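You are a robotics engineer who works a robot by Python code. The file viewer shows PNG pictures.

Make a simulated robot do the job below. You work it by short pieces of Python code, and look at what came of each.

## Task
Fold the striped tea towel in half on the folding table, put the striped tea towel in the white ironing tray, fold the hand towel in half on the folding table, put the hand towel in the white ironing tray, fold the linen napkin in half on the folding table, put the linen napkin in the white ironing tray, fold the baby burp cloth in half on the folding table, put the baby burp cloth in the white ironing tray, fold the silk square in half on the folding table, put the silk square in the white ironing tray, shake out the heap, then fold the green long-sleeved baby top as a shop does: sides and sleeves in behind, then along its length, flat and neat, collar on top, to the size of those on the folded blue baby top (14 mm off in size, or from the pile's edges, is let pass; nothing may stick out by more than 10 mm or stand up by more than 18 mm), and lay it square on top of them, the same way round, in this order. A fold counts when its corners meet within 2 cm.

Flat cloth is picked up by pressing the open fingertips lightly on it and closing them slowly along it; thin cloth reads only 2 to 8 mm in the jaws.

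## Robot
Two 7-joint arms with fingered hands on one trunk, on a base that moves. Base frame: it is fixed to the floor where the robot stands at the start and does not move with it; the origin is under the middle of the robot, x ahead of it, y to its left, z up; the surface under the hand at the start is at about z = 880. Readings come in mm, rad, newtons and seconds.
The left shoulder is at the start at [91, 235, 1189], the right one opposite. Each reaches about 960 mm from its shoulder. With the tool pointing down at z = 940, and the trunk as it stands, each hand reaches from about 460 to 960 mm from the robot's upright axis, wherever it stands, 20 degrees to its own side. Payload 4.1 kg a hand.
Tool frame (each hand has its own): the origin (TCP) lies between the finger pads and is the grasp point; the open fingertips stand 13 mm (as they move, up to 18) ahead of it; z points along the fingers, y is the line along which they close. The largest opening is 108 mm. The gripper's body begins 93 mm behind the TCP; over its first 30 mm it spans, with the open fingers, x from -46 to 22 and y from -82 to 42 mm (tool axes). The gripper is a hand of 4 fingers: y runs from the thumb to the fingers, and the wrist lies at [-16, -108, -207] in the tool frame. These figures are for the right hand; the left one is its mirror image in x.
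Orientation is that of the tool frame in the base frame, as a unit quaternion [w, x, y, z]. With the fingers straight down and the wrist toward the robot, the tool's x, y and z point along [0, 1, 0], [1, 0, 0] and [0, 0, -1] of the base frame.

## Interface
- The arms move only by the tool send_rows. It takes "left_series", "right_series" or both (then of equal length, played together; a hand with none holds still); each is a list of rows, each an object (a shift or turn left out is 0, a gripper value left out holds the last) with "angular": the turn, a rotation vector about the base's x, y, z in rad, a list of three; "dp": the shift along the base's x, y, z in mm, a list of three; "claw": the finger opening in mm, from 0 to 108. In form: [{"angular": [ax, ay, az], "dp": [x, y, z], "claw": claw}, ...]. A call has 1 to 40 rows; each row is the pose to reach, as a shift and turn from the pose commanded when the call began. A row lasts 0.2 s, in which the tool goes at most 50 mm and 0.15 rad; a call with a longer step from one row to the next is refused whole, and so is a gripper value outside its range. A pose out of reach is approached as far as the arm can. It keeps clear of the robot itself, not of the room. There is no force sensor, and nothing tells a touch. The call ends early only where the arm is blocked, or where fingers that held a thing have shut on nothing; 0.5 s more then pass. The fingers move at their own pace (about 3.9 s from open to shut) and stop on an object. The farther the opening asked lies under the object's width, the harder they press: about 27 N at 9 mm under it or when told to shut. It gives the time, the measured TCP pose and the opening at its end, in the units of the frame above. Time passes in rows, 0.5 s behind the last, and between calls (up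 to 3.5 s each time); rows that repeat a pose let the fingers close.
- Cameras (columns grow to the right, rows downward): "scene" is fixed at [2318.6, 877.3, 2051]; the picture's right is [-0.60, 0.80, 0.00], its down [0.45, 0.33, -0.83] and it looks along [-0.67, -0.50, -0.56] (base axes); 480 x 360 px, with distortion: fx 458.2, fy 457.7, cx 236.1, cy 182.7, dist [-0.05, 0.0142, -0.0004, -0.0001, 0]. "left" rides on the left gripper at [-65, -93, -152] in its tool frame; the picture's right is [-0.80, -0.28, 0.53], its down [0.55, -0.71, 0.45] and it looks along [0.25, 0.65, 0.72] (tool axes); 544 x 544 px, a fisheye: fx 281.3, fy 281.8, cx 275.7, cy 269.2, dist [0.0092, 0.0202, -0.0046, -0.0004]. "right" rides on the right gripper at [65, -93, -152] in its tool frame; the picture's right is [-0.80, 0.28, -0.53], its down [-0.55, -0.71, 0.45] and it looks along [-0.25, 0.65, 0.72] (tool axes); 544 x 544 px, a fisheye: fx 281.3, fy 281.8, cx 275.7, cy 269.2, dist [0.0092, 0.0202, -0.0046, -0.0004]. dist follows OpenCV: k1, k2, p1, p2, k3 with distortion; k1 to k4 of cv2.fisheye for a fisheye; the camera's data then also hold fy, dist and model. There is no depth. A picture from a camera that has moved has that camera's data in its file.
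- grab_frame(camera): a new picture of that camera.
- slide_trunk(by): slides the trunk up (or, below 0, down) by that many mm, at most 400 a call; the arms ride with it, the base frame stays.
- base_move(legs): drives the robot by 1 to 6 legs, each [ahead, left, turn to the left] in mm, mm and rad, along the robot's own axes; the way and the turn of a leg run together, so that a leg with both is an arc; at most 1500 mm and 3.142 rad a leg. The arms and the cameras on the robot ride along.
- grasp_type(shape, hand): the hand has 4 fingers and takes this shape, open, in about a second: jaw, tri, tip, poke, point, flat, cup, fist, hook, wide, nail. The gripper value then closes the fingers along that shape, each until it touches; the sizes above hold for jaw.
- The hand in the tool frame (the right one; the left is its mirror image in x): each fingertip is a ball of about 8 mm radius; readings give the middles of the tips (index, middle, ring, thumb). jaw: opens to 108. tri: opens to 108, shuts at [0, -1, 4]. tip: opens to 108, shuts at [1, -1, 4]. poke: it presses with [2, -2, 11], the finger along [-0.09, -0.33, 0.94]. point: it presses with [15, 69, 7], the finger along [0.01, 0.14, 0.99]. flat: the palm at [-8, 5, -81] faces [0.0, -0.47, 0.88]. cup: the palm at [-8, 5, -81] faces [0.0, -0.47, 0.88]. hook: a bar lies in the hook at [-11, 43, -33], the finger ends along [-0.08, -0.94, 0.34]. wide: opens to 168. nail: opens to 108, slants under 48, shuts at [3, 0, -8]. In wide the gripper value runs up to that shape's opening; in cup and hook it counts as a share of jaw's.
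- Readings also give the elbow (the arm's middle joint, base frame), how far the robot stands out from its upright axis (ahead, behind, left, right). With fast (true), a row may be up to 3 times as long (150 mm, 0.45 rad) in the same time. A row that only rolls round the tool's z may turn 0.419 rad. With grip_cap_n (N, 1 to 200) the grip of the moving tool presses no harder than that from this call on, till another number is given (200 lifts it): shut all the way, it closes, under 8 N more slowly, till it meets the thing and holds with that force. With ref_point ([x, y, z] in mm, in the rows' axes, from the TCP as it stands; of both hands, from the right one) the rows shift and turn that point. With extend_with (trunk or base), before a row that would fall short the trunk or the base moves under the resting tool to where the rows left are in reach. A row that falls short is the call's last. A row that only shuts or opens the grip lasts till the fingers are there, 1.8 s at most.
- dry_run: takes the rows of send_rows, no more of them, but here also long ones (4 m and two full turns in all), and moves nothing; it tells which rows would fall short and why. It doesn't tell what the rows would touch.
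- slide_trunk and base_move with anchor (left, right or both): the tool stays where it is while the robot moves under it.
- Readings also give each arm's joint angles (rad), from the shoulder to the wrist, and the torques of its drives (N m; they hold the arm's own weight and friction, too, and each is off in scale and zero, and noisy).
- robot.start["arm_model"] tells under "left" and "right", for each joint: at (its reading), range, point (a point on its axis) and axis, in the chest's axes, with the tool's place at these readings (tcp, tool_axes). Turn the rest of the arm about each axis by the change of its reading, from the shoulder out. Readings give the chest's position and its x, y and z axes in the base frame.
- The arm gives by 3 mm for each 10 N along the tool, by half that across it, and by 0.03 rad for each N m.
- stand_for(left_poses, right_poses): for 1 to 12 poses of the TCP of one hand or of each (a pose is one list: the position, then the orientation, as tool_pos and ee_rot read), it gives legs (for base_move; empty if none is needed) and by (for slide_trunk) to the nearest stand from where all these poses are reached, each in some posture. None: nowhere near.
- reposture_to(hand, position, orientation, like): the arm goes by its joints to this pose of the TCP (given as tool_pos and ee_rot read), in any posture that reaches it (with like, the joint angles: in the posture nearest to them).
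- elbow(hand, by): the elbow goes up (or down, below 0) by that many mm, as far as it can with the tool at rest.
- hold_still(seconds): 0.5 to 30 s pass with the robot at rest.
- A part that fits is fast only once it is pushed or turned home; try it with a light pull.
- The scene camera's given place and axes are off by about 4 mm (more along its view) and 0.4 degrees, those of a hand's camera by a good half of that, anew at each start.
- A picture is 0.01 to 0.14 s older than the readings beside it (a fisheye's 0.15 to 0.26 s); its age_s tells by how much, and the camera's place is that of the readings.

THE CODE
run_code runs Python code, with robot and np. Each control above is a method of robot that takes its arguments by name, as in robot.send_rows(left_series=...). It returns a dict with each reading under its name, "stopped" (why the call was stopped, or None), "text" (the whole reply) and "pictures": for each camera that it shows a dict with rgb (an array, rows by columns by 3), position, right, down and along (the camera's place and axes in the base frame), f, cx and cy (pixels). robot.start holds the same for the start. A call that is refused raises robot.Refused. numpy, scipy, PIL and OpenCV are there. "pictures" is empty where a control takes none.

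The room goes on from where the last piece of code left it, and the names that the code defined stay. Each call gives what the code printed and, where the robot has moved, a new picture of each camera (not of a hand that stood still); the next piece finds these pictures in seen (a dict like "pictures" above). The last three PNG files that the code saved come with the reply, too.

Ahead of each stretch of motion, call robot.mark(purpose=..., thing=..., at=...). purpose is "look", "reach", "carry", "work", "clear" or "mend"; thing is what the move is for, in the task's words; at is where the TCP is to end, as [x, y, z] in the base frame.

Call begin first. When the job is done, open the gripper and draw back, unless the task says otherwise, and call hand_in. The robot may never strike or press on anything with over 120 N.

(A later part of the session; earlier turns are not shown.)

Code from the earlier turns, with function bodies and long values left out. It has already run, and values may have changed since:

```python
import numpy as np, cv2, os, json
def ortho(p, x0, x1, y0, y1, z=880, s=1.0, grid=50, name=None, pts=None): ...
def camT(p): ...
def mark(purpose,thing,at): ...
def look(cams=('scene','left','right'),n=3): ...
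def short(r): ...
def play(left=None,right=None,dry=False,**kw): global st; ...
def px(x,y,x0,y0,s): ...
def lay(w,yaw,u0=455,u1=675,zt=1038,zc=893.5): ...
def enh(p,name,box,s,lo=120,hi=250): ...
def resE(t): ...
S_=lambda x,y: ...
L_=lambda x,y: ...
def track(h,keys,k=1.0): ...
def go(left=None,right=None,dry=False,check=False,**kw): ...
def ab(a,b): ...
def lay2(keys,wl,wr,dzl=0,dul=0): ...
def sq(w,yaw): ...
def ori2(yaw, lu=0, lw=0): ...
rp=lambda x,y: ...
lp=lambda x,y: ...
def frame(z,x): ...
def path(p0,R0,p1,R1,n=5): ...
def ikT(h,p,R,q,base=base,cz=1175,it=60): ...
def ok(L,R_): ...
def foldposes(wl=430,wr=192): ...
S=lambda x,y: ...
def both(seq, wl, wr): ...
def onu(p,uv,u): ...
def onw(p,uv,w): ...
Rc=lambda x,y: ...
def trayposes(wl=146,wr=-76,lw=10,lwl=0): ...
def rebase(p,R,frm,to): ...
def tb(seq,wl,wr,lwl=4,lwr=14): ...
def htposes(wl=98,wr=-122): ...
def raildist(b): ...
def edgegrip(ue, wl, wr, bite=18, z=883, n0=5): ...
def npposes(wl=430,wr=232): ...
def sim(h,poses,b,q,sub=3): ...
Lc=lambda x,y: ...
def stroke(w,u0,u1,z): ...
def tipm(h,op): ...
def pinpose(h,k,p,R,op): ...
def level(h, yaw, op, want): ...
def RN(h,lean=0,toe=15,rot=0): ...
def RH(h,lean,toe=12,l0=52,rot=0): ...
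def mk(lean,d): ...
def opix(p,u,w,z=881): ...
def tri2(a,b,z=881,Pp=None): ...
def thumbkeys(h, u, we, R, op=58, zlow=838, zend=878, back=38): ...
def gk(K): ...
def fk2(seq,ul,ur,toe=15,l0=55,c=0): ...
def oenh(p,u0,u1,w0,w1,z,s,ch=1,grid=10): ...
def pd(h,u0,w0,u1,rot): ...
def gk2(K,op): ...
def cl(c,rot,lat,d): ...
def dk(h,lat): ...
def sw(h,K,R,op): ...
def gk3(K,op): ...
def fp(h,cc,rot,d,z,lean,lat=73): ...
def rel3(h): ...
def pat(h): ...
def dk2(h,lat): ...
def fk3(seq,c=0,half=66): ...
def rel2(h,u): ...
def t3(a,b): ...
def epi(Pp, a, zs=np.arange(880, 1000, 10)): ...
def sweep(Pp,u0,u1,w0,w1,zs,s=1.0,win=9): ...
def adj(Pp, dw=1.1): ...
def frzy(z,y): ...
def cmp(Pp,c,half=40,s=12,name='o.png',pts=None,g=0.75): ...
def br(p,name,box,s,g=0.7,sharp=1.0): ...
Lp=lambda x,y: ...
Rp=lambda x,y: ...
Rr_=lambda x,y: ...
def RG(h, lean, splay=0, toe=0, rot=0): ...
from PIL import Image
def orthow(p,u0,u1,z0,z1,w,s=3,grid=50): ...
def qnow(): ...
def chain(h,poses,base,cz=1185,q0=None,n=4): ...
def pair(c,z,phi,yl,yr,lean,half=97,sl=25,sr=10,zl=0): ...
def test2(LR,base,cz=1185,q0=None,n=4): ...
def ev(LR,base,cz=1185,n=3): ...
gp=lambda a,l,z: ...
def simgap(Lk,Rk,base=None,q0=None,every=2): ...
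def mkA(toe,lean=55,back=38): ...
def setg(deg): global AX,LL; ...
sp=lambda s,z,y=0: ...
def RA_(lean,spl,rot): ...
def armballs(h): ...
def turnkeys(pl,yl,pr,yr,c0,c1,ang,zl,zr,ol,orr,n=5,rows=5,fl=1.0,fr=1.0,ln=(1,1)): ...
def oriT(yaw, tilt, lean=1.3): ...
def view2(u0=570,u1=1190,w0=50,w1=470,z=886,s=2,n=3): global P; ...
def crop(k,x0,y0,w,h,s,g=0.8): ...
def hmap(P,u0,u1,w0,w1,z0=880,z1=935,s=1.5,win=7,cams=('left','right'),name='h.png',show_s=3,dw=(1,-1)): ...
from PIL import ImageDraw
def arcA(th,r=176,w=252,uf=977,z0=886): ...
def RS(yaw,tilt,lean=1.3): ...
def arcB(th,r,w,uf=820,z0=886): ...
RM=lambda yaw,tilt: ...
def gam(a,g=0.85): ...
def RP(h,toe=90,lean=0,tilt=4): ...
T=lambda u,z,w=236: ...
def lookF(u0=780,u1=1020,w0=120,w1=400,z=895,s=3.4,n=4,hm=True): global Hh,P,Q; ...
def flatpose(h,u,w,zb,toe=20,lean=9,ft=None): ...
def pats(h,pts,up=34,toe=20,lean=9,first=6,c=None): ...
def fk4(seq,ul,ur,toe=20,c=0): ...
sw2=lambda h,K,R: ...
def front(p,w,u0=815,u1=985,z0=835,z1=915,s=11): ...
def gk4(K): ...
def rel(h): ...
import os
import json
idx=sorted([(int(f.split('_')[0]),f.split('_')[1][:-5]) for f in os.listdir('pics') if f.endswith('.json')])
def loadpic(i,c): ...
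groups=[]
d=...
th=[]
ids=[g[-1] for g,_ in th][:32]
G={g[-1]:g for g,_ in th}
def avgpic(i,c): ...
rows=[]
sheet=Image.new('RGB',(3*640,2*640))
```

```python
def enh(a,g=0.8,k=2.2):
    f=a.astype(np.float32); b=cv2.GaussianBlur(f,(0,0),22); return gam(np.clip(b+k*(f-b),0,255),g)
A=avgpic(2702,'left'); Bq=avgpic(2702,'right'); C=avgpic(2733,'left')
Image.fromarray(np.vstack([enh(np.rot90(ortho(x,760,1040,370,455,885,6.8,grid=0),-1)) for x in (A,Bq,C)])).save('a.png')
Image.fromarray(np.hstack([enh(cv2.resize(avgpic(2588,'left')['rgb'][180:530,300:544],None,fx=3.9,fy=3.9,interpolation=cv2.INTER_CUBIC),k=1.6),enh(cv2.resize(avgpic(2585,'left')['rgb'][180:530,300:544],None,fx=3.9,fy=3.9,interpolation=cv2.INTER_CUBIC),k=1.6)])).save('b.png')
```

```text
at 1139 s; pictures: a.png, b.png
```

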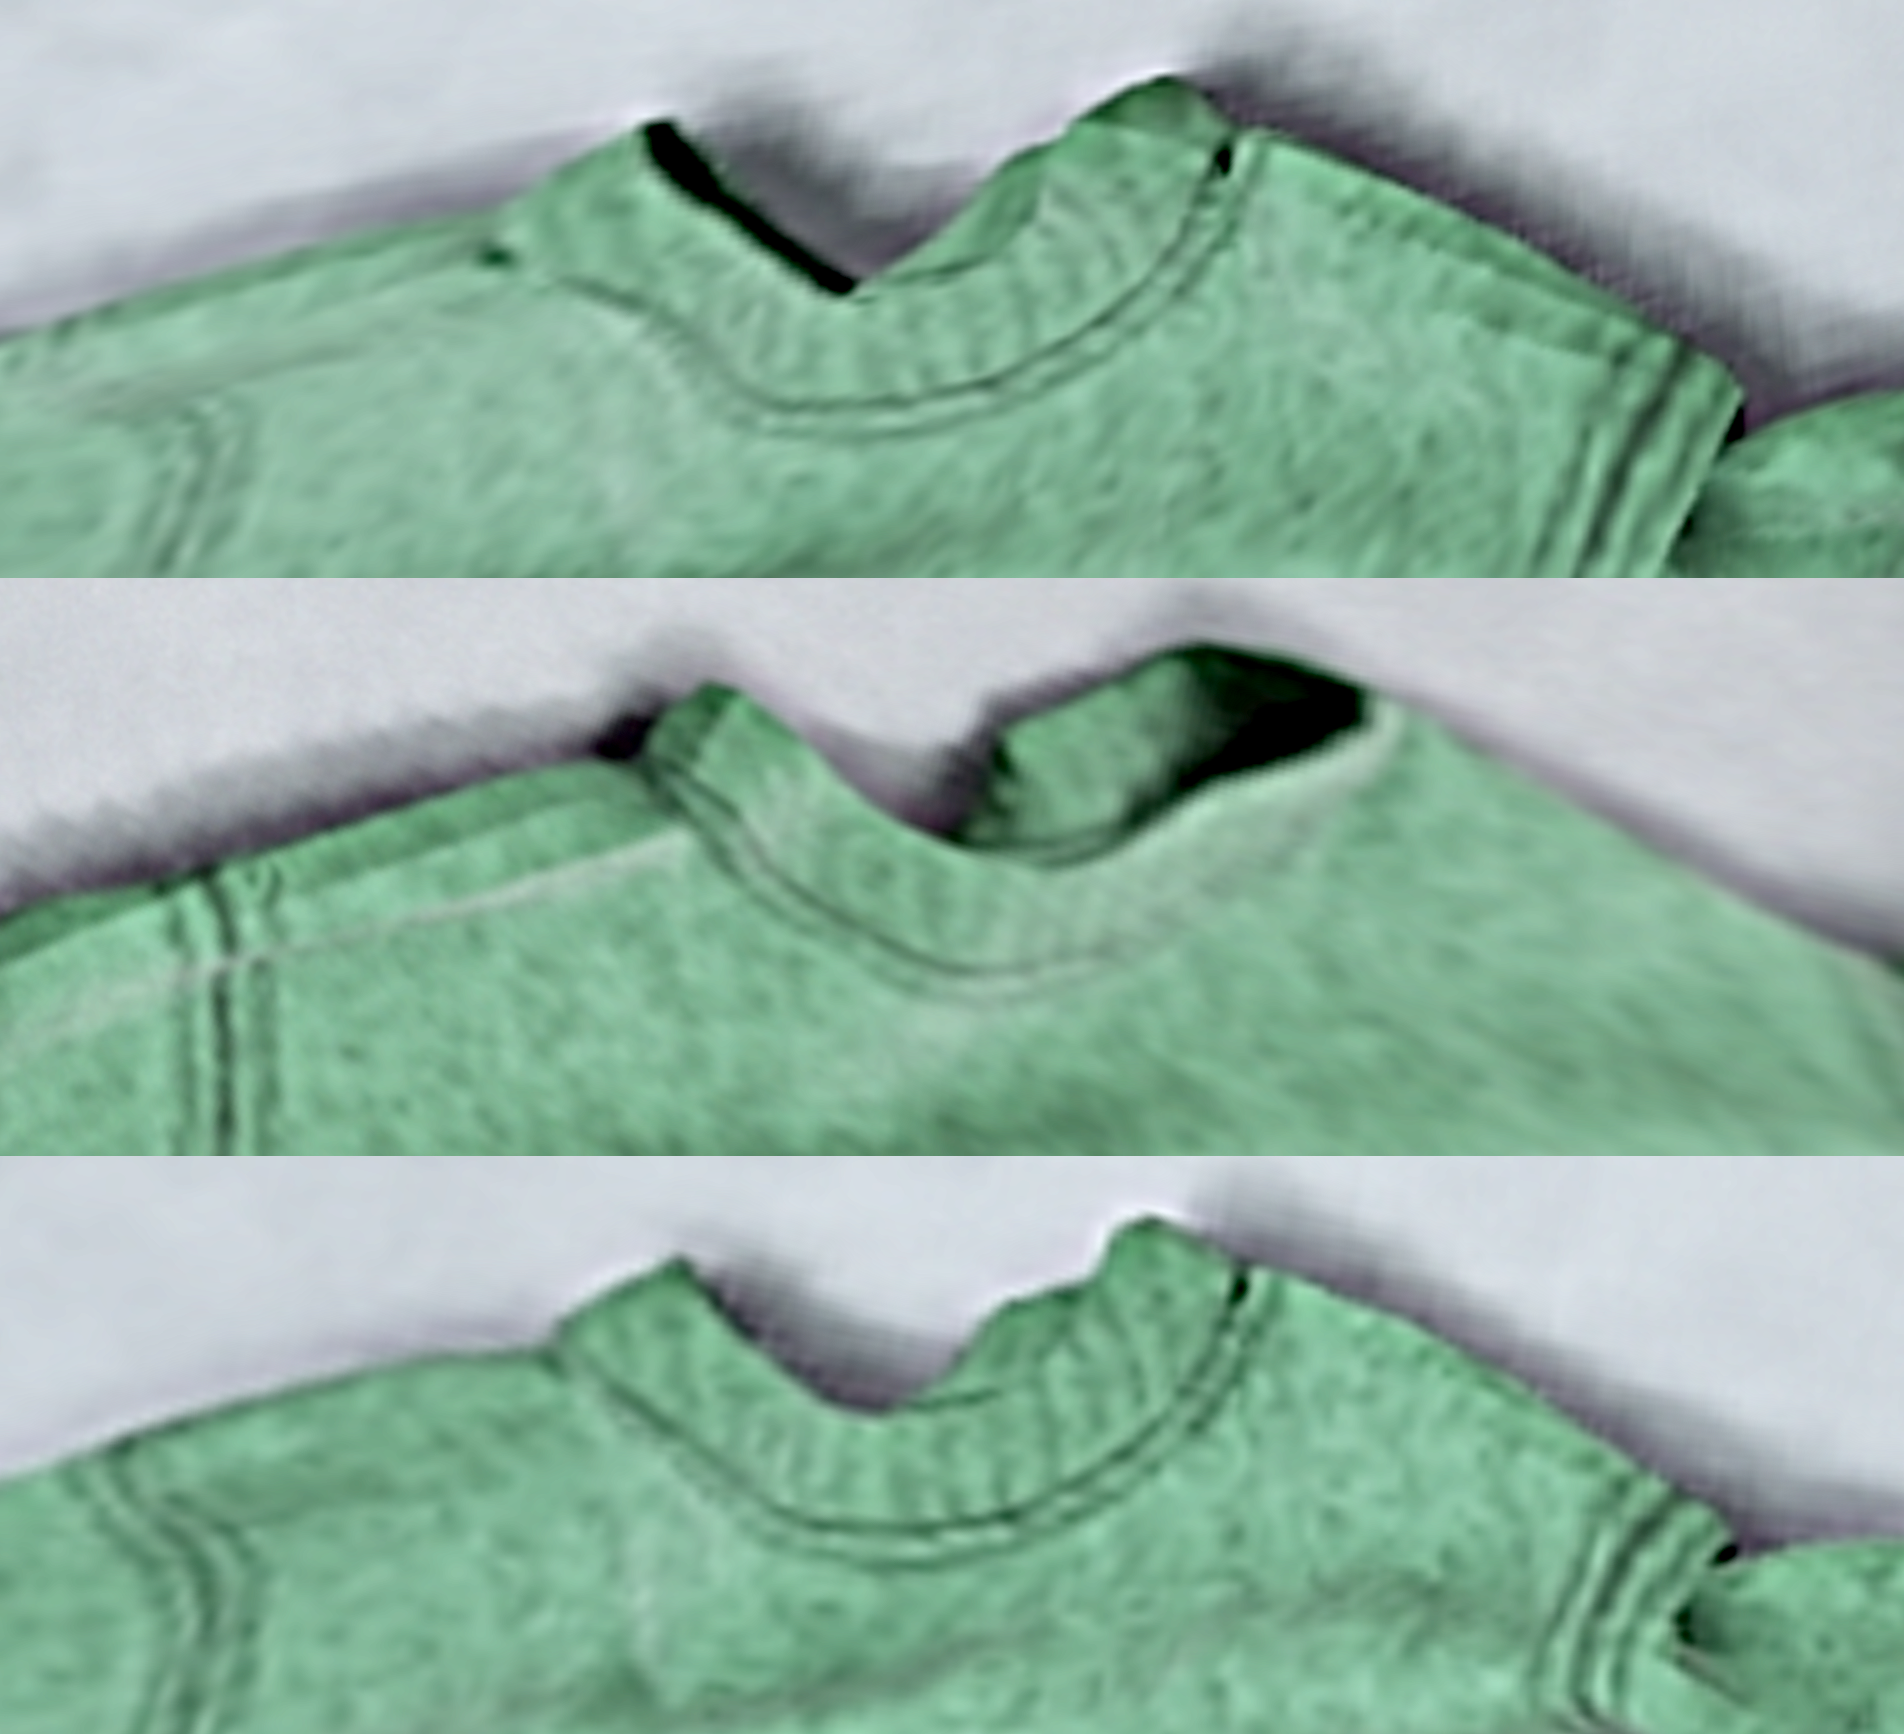

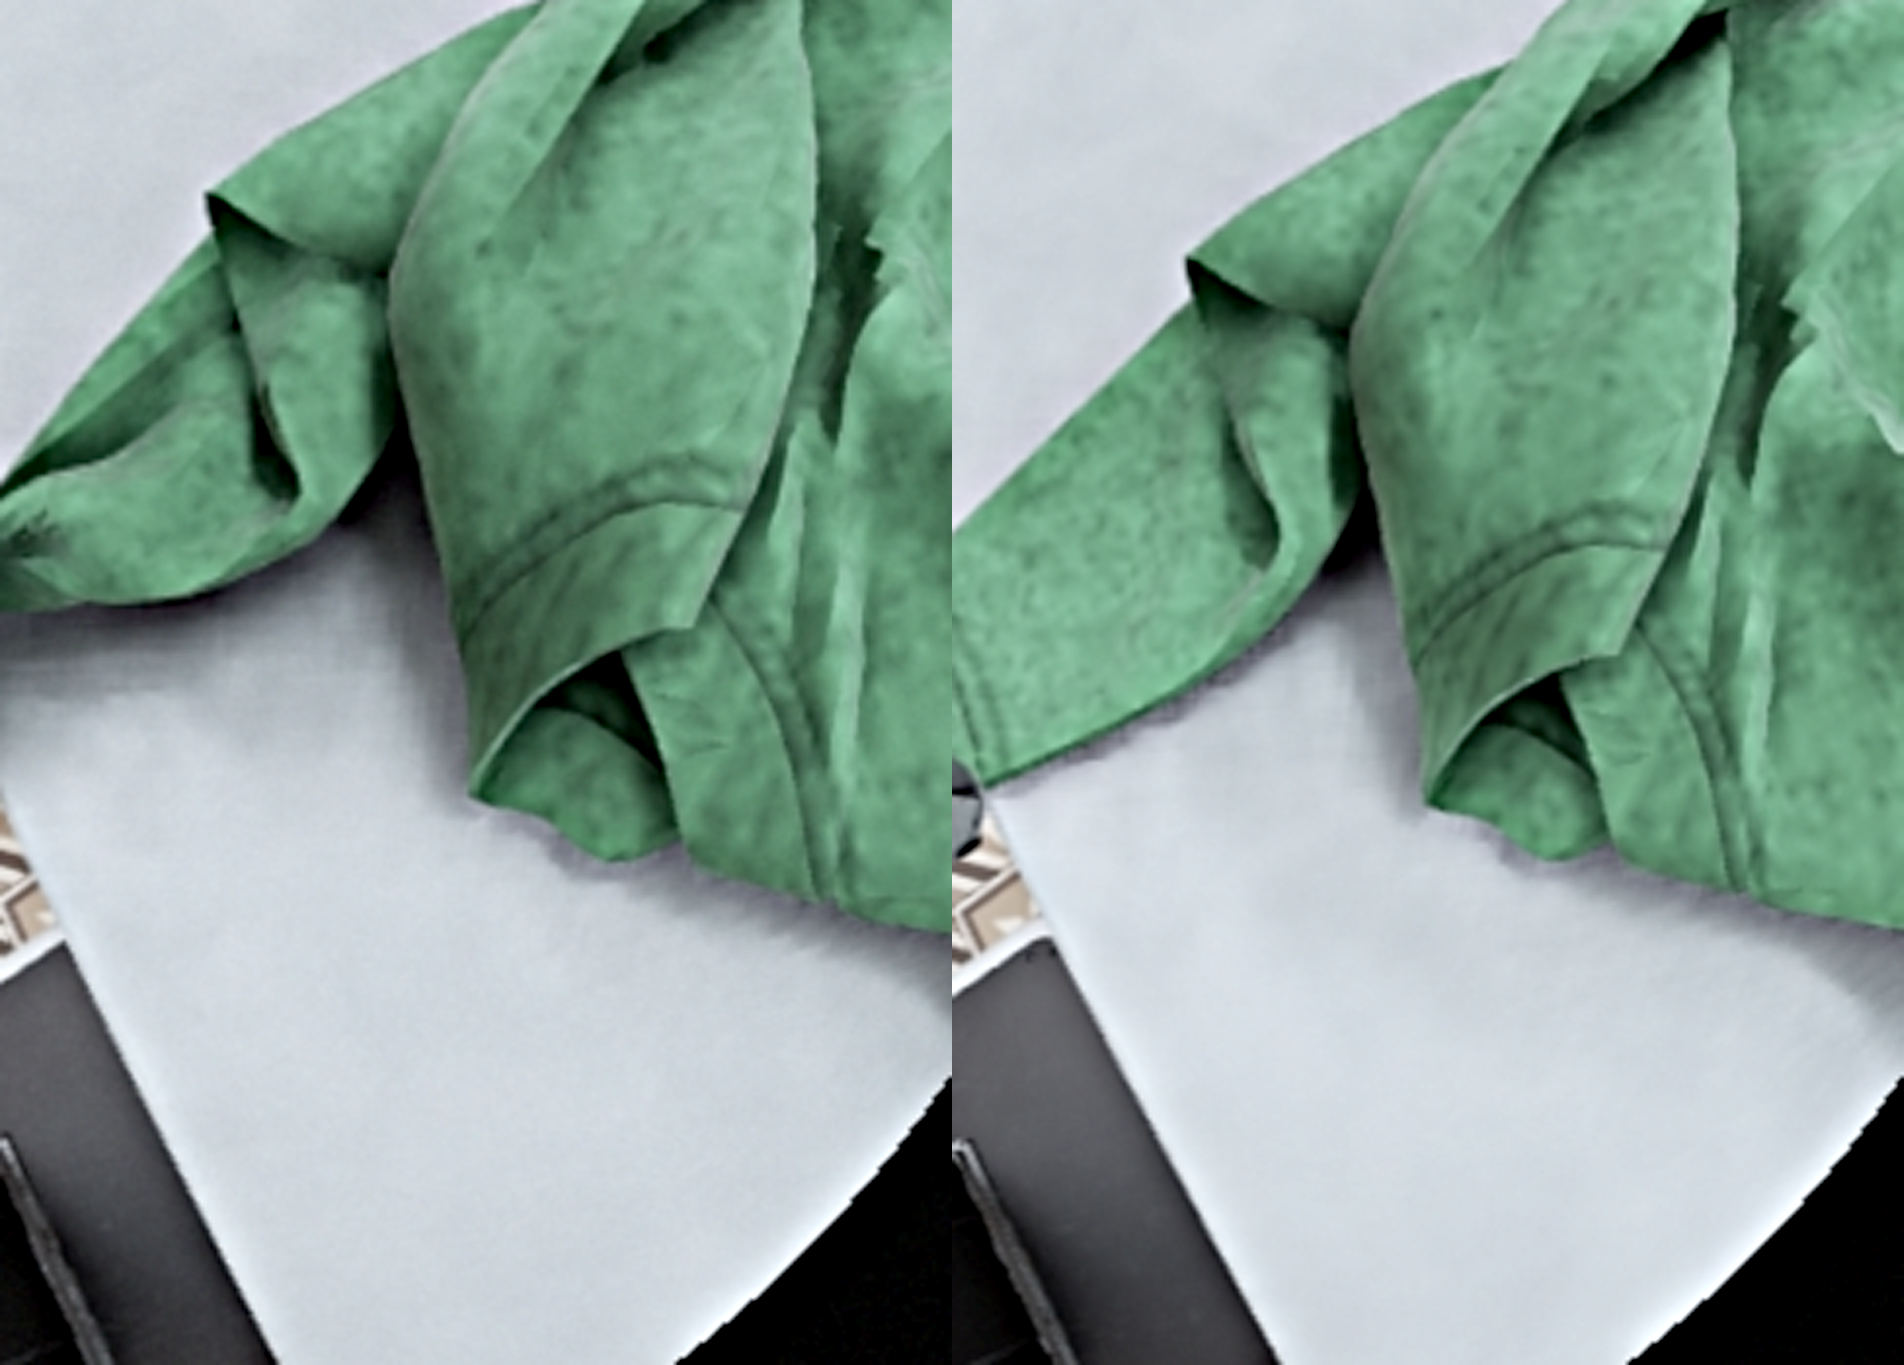

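```python
ids=[g[-1] for g,_ in th if 2733<=g[-1]<=3074]
sheet=Image.new('RGB',(6*320,4*320))
for n,i in enumerate(ids[:12]):
    for m,c in enumerate(('left','right')):
        try:
            I=Image.fromarray(avgpic(i,c)['rgb']).resize((320,320)); ImageDraw.Draw(I).text((3,3),str(i)+c,fill=(255,255,0)); k=2*n+m; sheet.paste(I,((k%6)*320,(k//6)*320))
        except Exception as e: print(i,c,e)
sheet.save('a.png')
```

```text
at 1139 s; pictures: a.png
```

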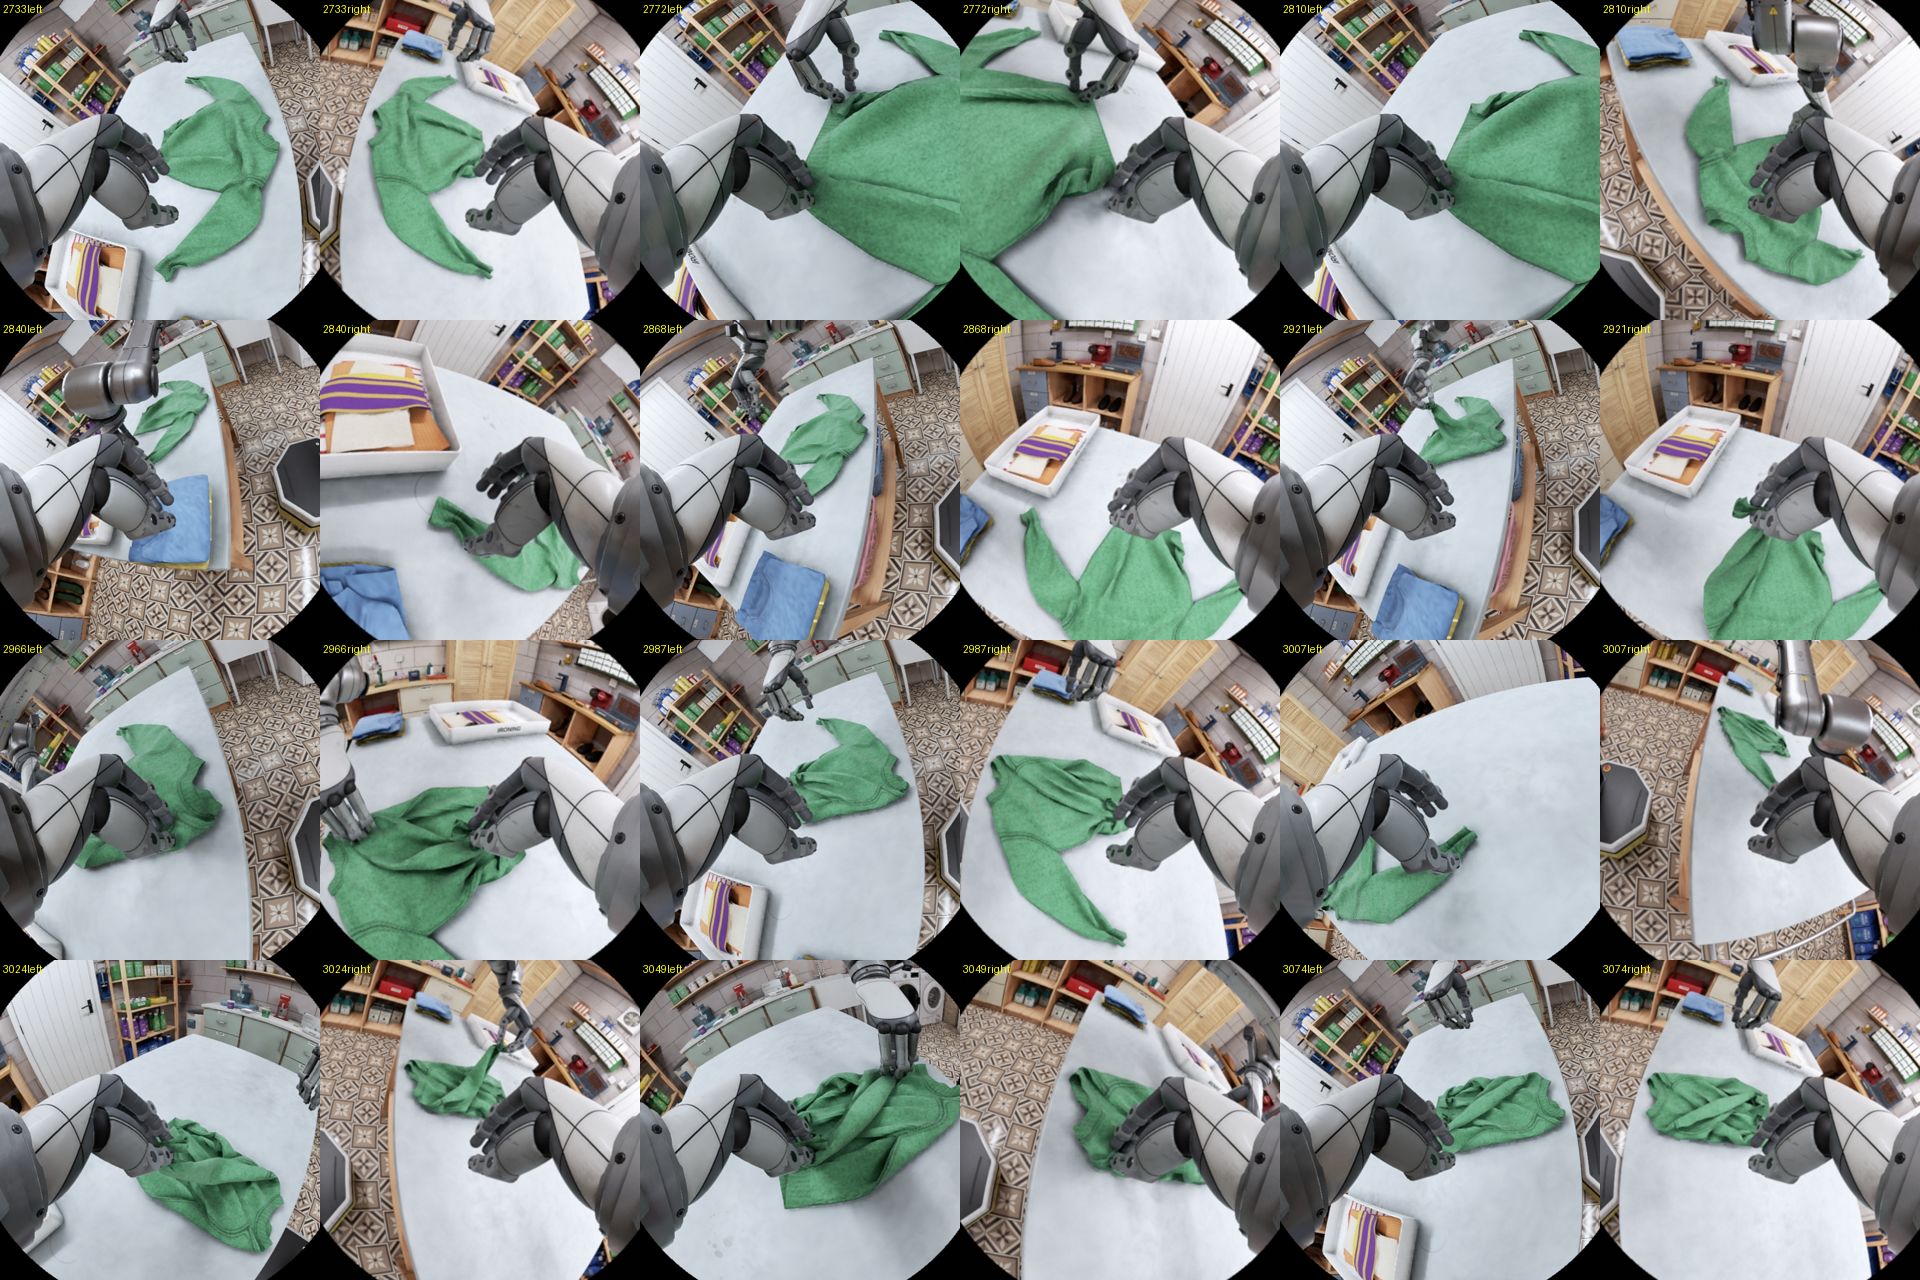

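```python
R0=RP('right',-76,lean=0)
Lk=[(10,(1170,400,1030),RN('left',3,60),20)]
Rk=[(5,(820,260,1000),RP('right',15),30),(12,(897,296,950),R0,50)]
turn=[(3,(897,296,904),None,50)]+[(4,(897-17*f,296+84*f,904),RP('right',-76+180*f),50) for f in np.linspace(0,1,7)[1:]]
print(ok(Lk,Rk+turn),simgap(Lk,Rk+turn))
mark('mend','green baby top',(897,296,950))
r=go(Lk,Rk,check=True)
if r:
    P=look(n=8); PS6=P
    print(np.round(P['right']['position']))
    Image.fromarray(enh(np.rot90(ortho(P['right'],810,990,195,290,908,10,grid=0),1),k=1.8)).save('a.png')
```

```text
OK ('err', 0, 'mg', np.float64(0.28), 'min gap', 86, 'lowest elbow', 1181)
t 1144.2 stopped None base [899.3 996.2 -90.1] chest z 1194.4
  left [1170.2  400.5 1030.3] off cmd [0.2 0.5 0.3] rot 0.001 open 19.2 q [ 1.62  1.49 -1.63  2.06  1.99 -0.64 -0.32]
  right [897.1 295.7 950.5] off cmd [ 0.1 -0.3  0.5] rot 0.006 open 49.9 q [ 1.69  0.29 -1.66  1.34  1.43 -1.76  2.7 ]
[1001.  265. 1107.]
at 1144 s; pictures: scene, right, left, a.png
```

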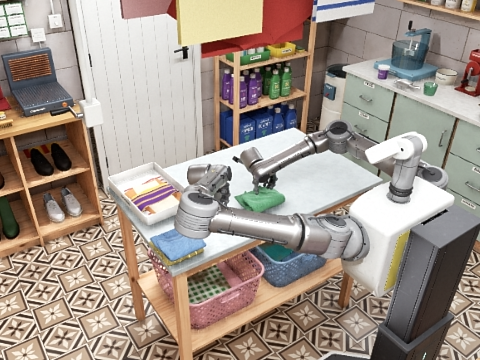

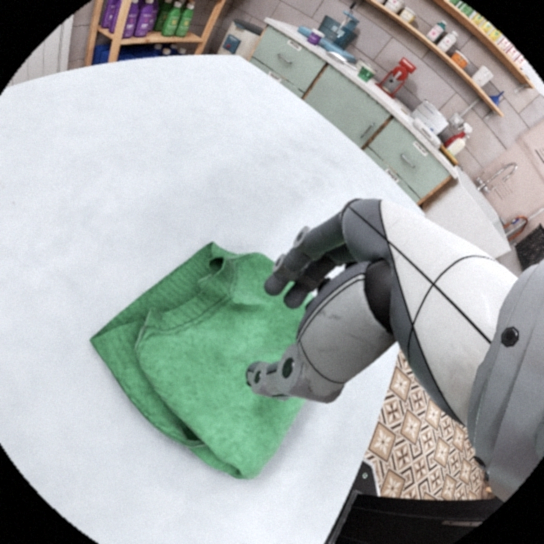

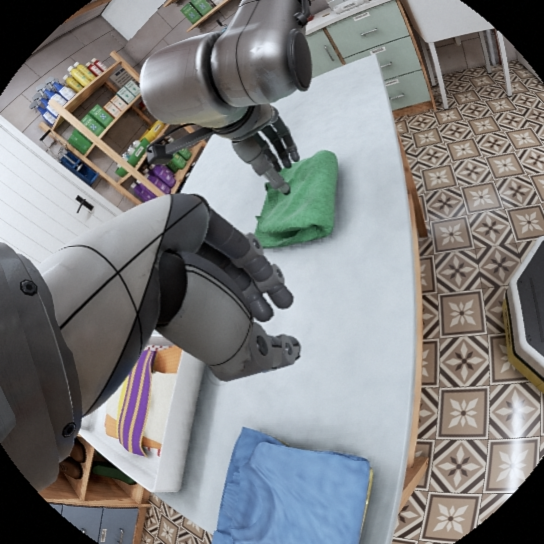

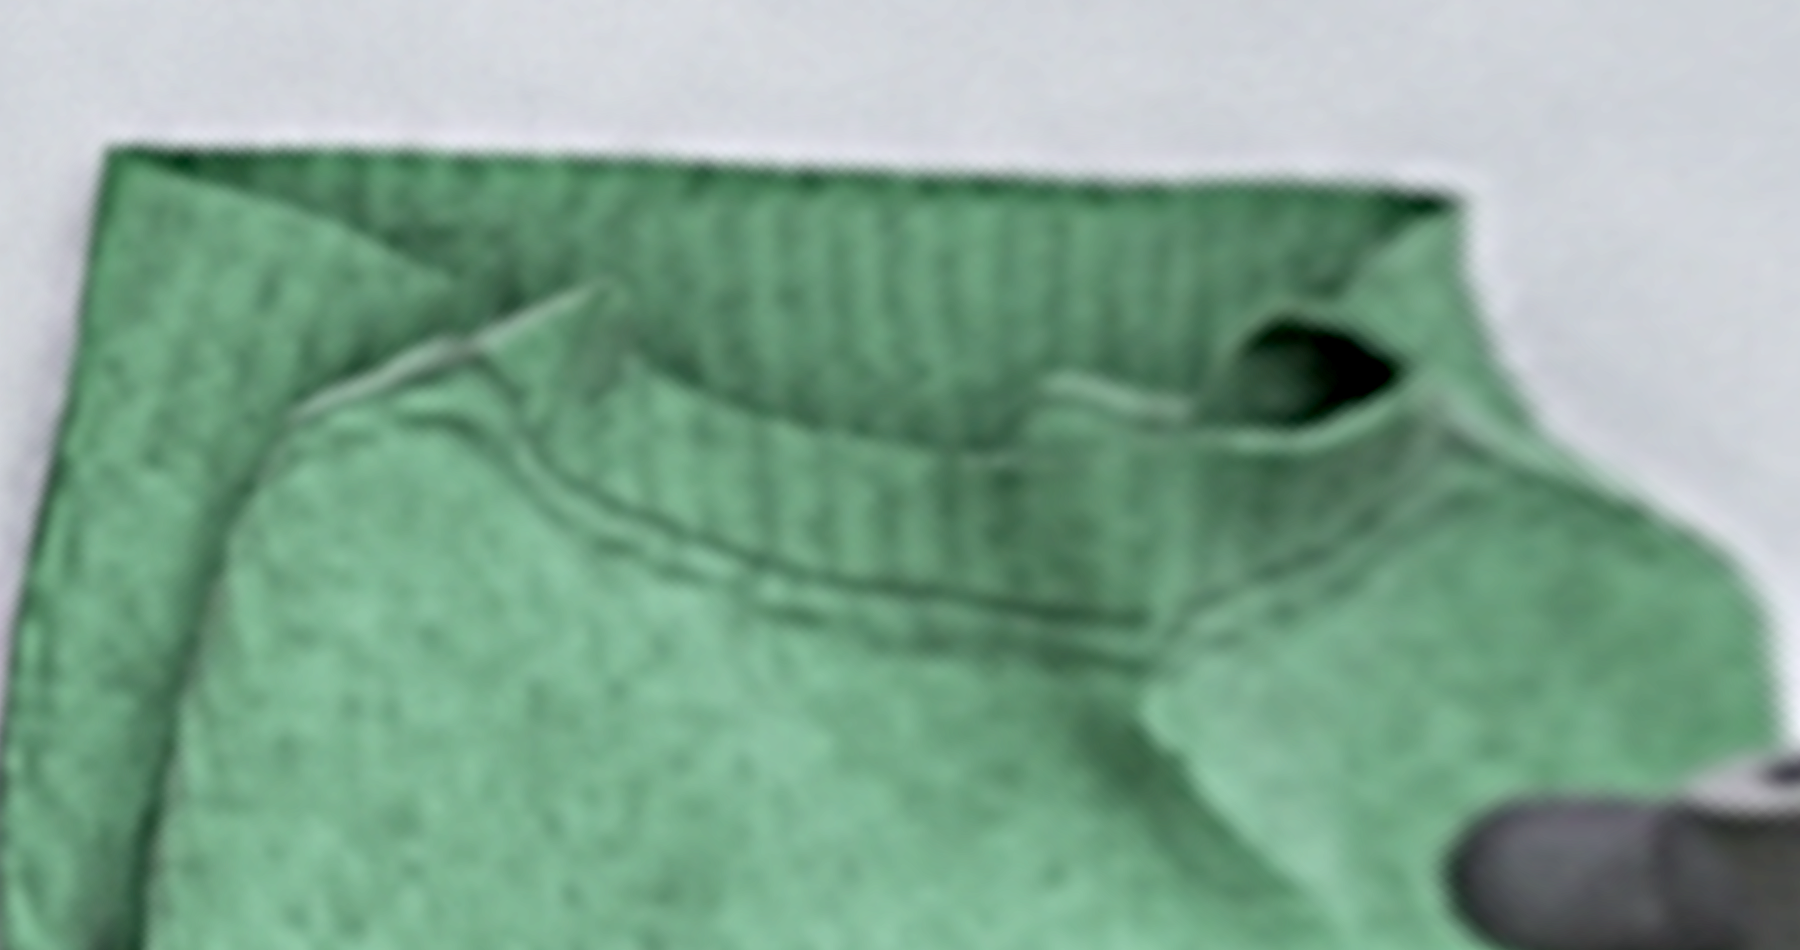

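```python
turn=[(4,(897,296,906),None,50),(1,None,None,50)]+[(4,(897-17*f,296+76*f,906),RP('right',-76+180*f),50) for f in np.linspace(0,1,7)[1:]]+[(1,None,None,50)]
print(ok(None,turn))
mark('mend','green baby top',(880,372,906))
r=go(None,turn,check=True,grip_cap_n=20)
if r:
    P=look(n=3)
    Image.fromarray(gam(np.hstack([ortho(P[k],760,1020,250,500,898,3.7,grid=20) for k in('left','right')]))).save('o.png')
```

```text
right hand would fall short: row 29, 30 (row 29: the arm would meet the robot's body; short by 1.0 mm and 2.566 rad; another posture of the arm reaches the last pose; with extend_with the robot looks for a place from which the row
NOT SENT: right hand would fall short: row 29, 30 (row 29: the arm would meet the robot's body; short by 1.0 mm and 2.566 rad; another posture of the arm reaches the last pose; with extend_with the robot looks for a place from which the rows are in reach)
right fingertips at the last pose, as now bent (base frame): [[986.0, 81.0, 903.0], [984.0, 62.0, 902.0], [983.0, 45.0, 905.0], [919.0, 74.0, 903.0]]
at 1144 s; pictures: scene
```

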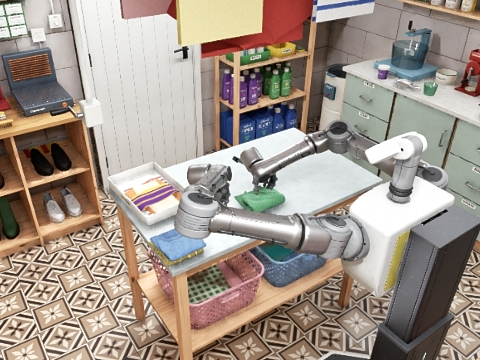

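```python
tk=lambda fs: [(4,(897-17*f,296+76*f,906),RP('right',-76+180*f),50) for f in fs]
t1=[(4,(897,296,906),None,50),(1,None,None,50)]+tk([1/6,2/6,3/6]); t2=tk([4/6,5/6,1])
mark('mend','green baby top',(880,372,906))
r=go(None,t1,check=True,grip_cap_n=20)
if r: r=go(None,t2,check=True)
if r:
    P=look(n=3)
    Image.fromarray(gam(np.hstack([ortho(P[k],760,1020,250,500,898,3.7,grid=20) for k in('left','right')]))).save('o.png')
```

```text
t 1148.7 stopped None base [899.3 996.2 -90.1] chest z 1194.2
  left [1170.1  400.6 1030.4] off cmd [0.1 0.6 0.4] rot 0.003 open 19.2 q [ 1.62  1.49 -1.63  2.06  1.99 -0.64 -0.33]
  right [887.5 333.9 906.7] off cmd [-1.  -0.1  0.7] rot 0.009 open 50.1 q [ 1.64  0.71 -1.92  1.89  0.72 -0.83  1.78]
t 1151.7 stopped None base [899.3 996.2 -90.1] chest z 1193.2
  left [1170.2  400.3 1030.3] off cmd [0.2 0.3 0.3] rot 0.001 open 19.2 q [ 1.62  1.49 -1.63  2.06  1.99 -0.64 -0.33]
  right [879.2 372.  906.8] off cmd [-0.8 -0.   0.8] rot 0.004 open 50.0 q [ 1.9   0.51 -2.53  1.4   0.39  0.79  1.09]
at 1152 s; pictures: scene, right, o.png
```

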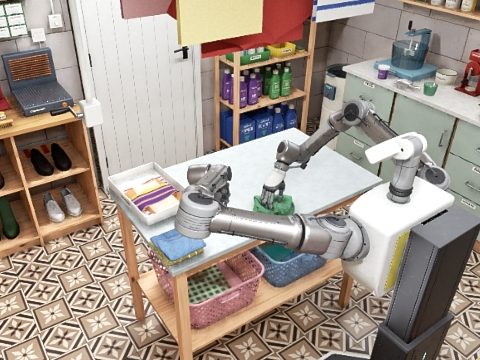

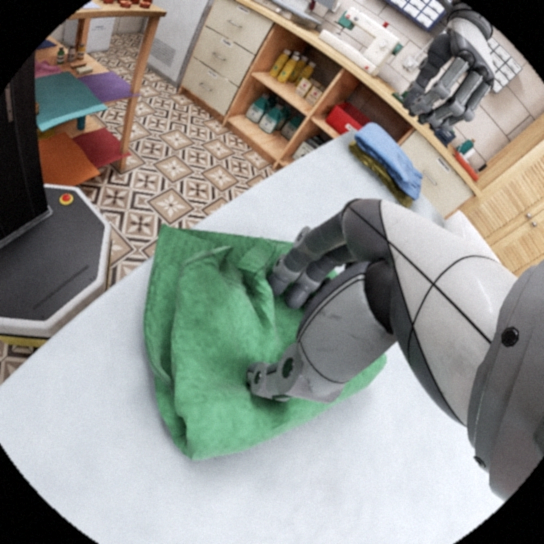

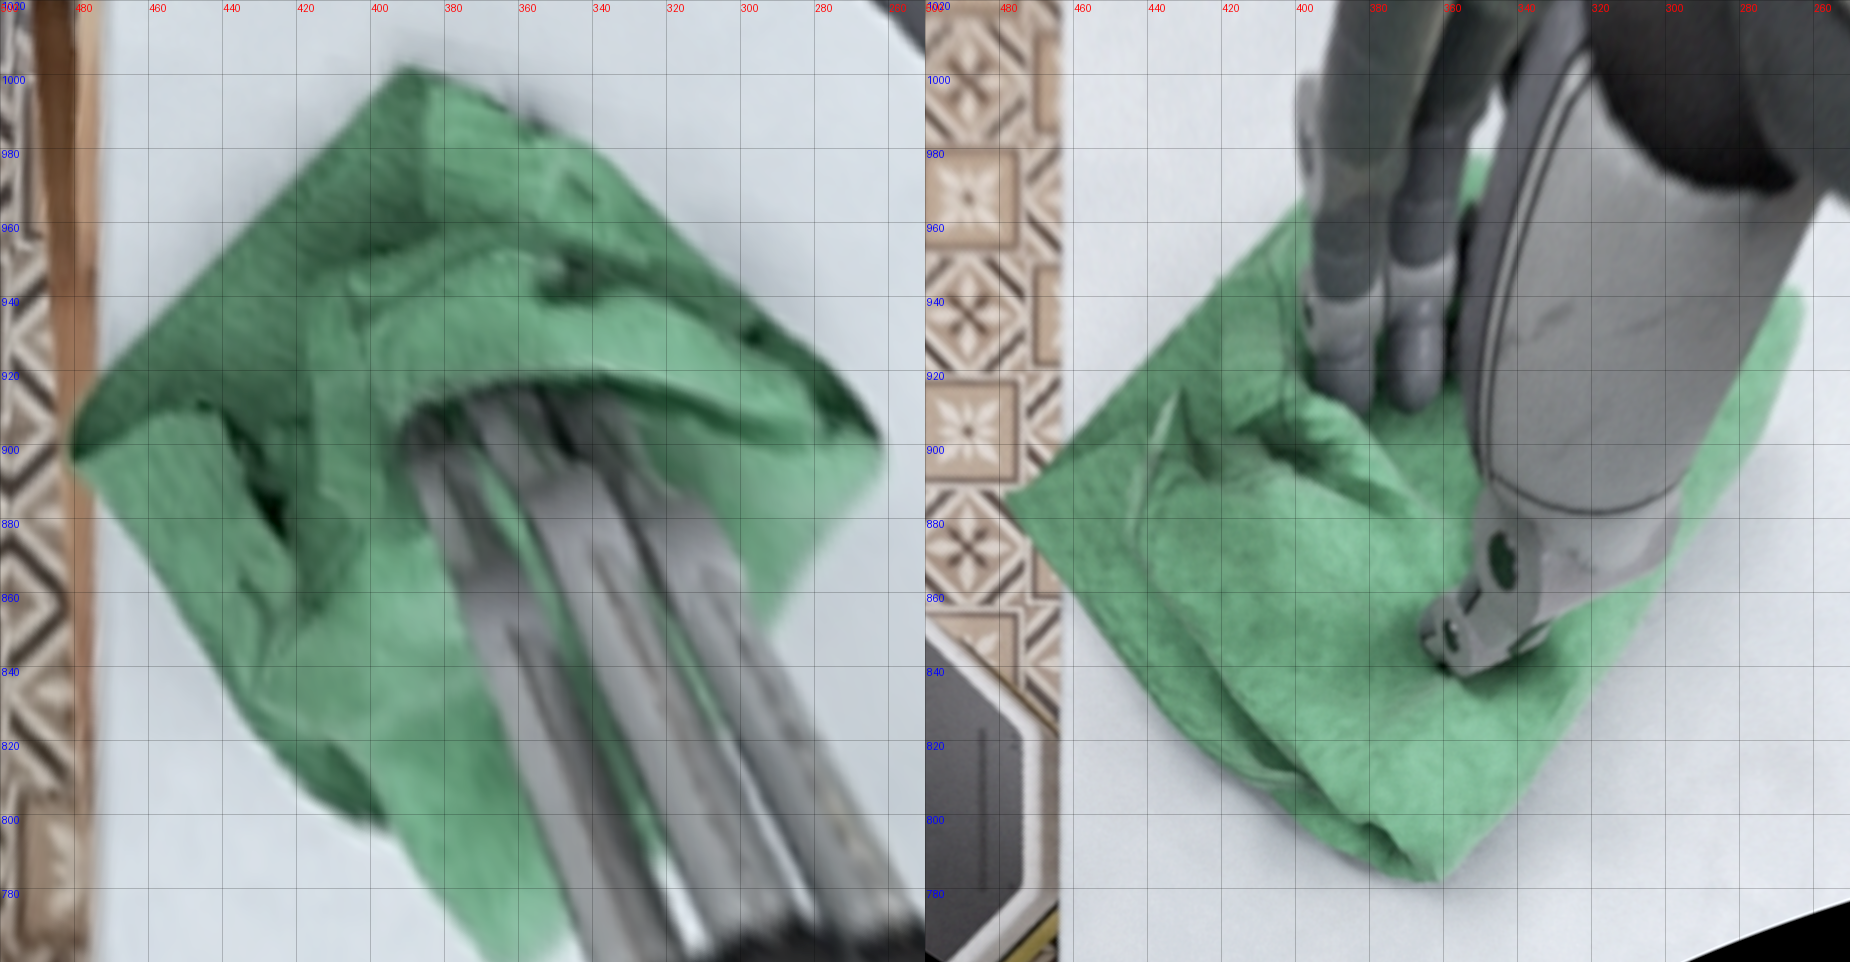

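```python
t3_=[(4,(880,372,945),None,50),(8,(892,370,940),RP('right',32),44),(4,(892,370,902),None,44),(1,None,None,44),(4,(888,374,902),RP('right',60),44),(4,(884,378,902),RP('right',86),44),(1,None,None,44),(4,(880,378,950),None,44),(7,(770,400,1010),RN('right',3,60),44)]
Lk=[(26,None,None,20),(11,(1030,400,1010),RN('left',3,60),44)]
print(ok(Lk,t3_),simgap(Lk,t3_))
mark('mend','green baby top',(884,378,902))
r=go(Lk,t3_,check=True)
if r:
    P=look(n=3)
    Image.fromarray(gam(np.hstack([ortho(P[k],760,1020,250,500,898,3.7,grid=20) for k in('left','right')]))).save('o.png')
```

```text
OK ('err', 0, 'mg', np.float64(0.16), 'min gap', 151, 'lowest elbow', 1212)
t 1160.8 stopped None base [899.3 996.2 -90.1] chest z 1193.8
  left [1029.4  400.1 1010.3] off cmd [-0.6  0.1  0.3] rot 0.002 open 43.3 q [ 1.67  1.23 -1.74  2.16  1.47 -0.5   0.3 ]
  right [ 769.5  400.1 1010.9] off cmd [-0.5  0.1  0.9] rot 0.004 open 43.9 q [ 2.06  1.07 -2.44  1.96  0.06  0.14  1.75]
at 1161 s; pictures: scene, right, left, o.png
```

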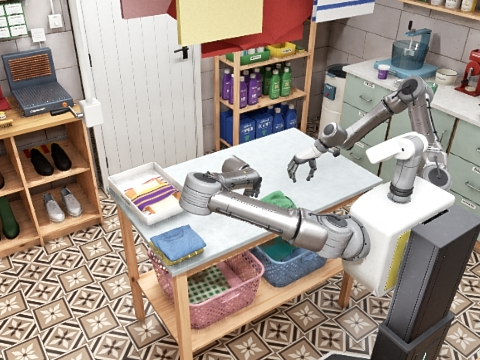

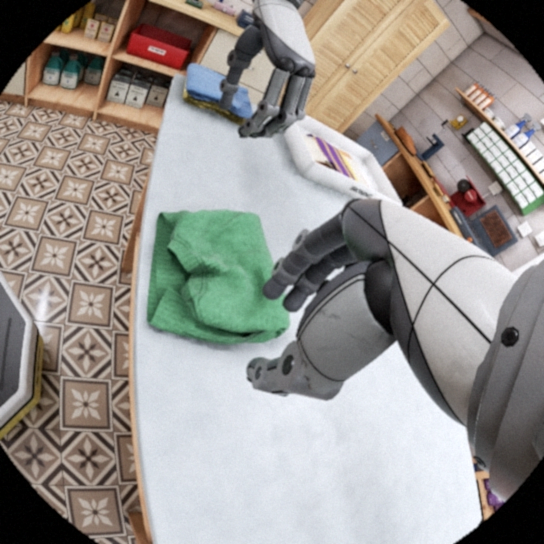

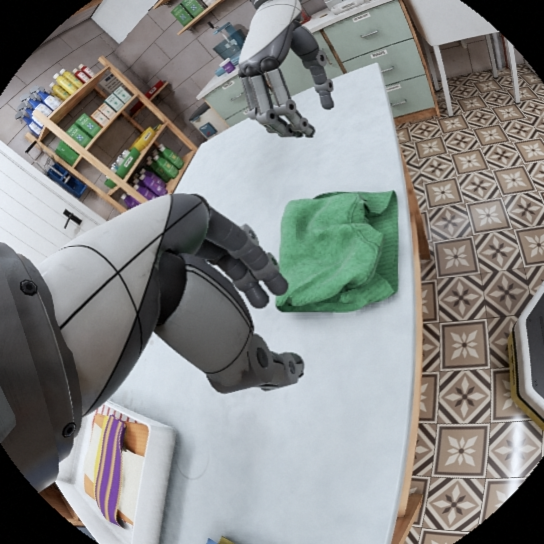

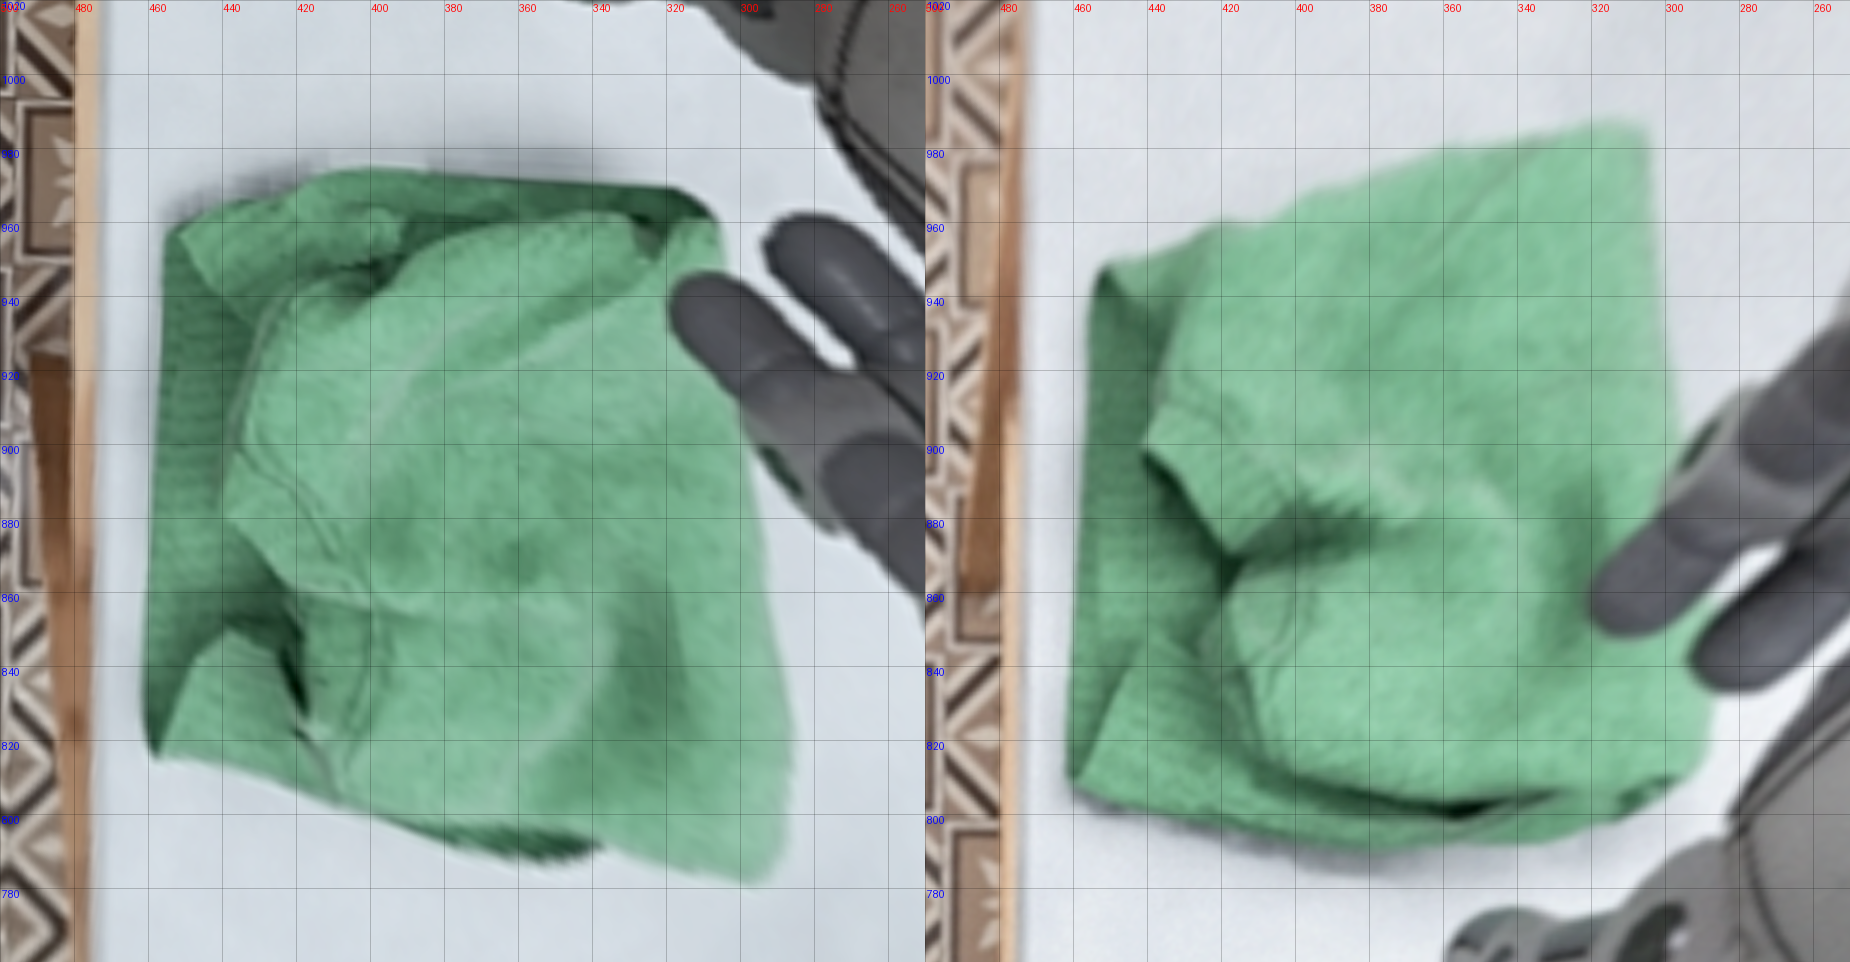

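```python
Hh,Q=hmap(P,780,1000,280,470,z0=880,z1=950,show_s=4)
print(tri2((880,440),(898,441),898), tri2((899,435),(912,433),898), tri2((860,422),(870,418),898),tri2((822,420),(838,426),898))
cmp(P,(890,425,905),half=55,s=8.7)
```

```text
(array([889.6, 443.6, 910.1]), [0.5, 0.5]) (array([905.1, 436.5, 906.9]), [0.9, 0.9]) (array([865.5, 422.3, 905. ]), [1.8, 1.8]) (array([833.4, 426.4, 908.6]), [2.7, 2.7])
at 1161 s; pictures: h.png, o.png
```

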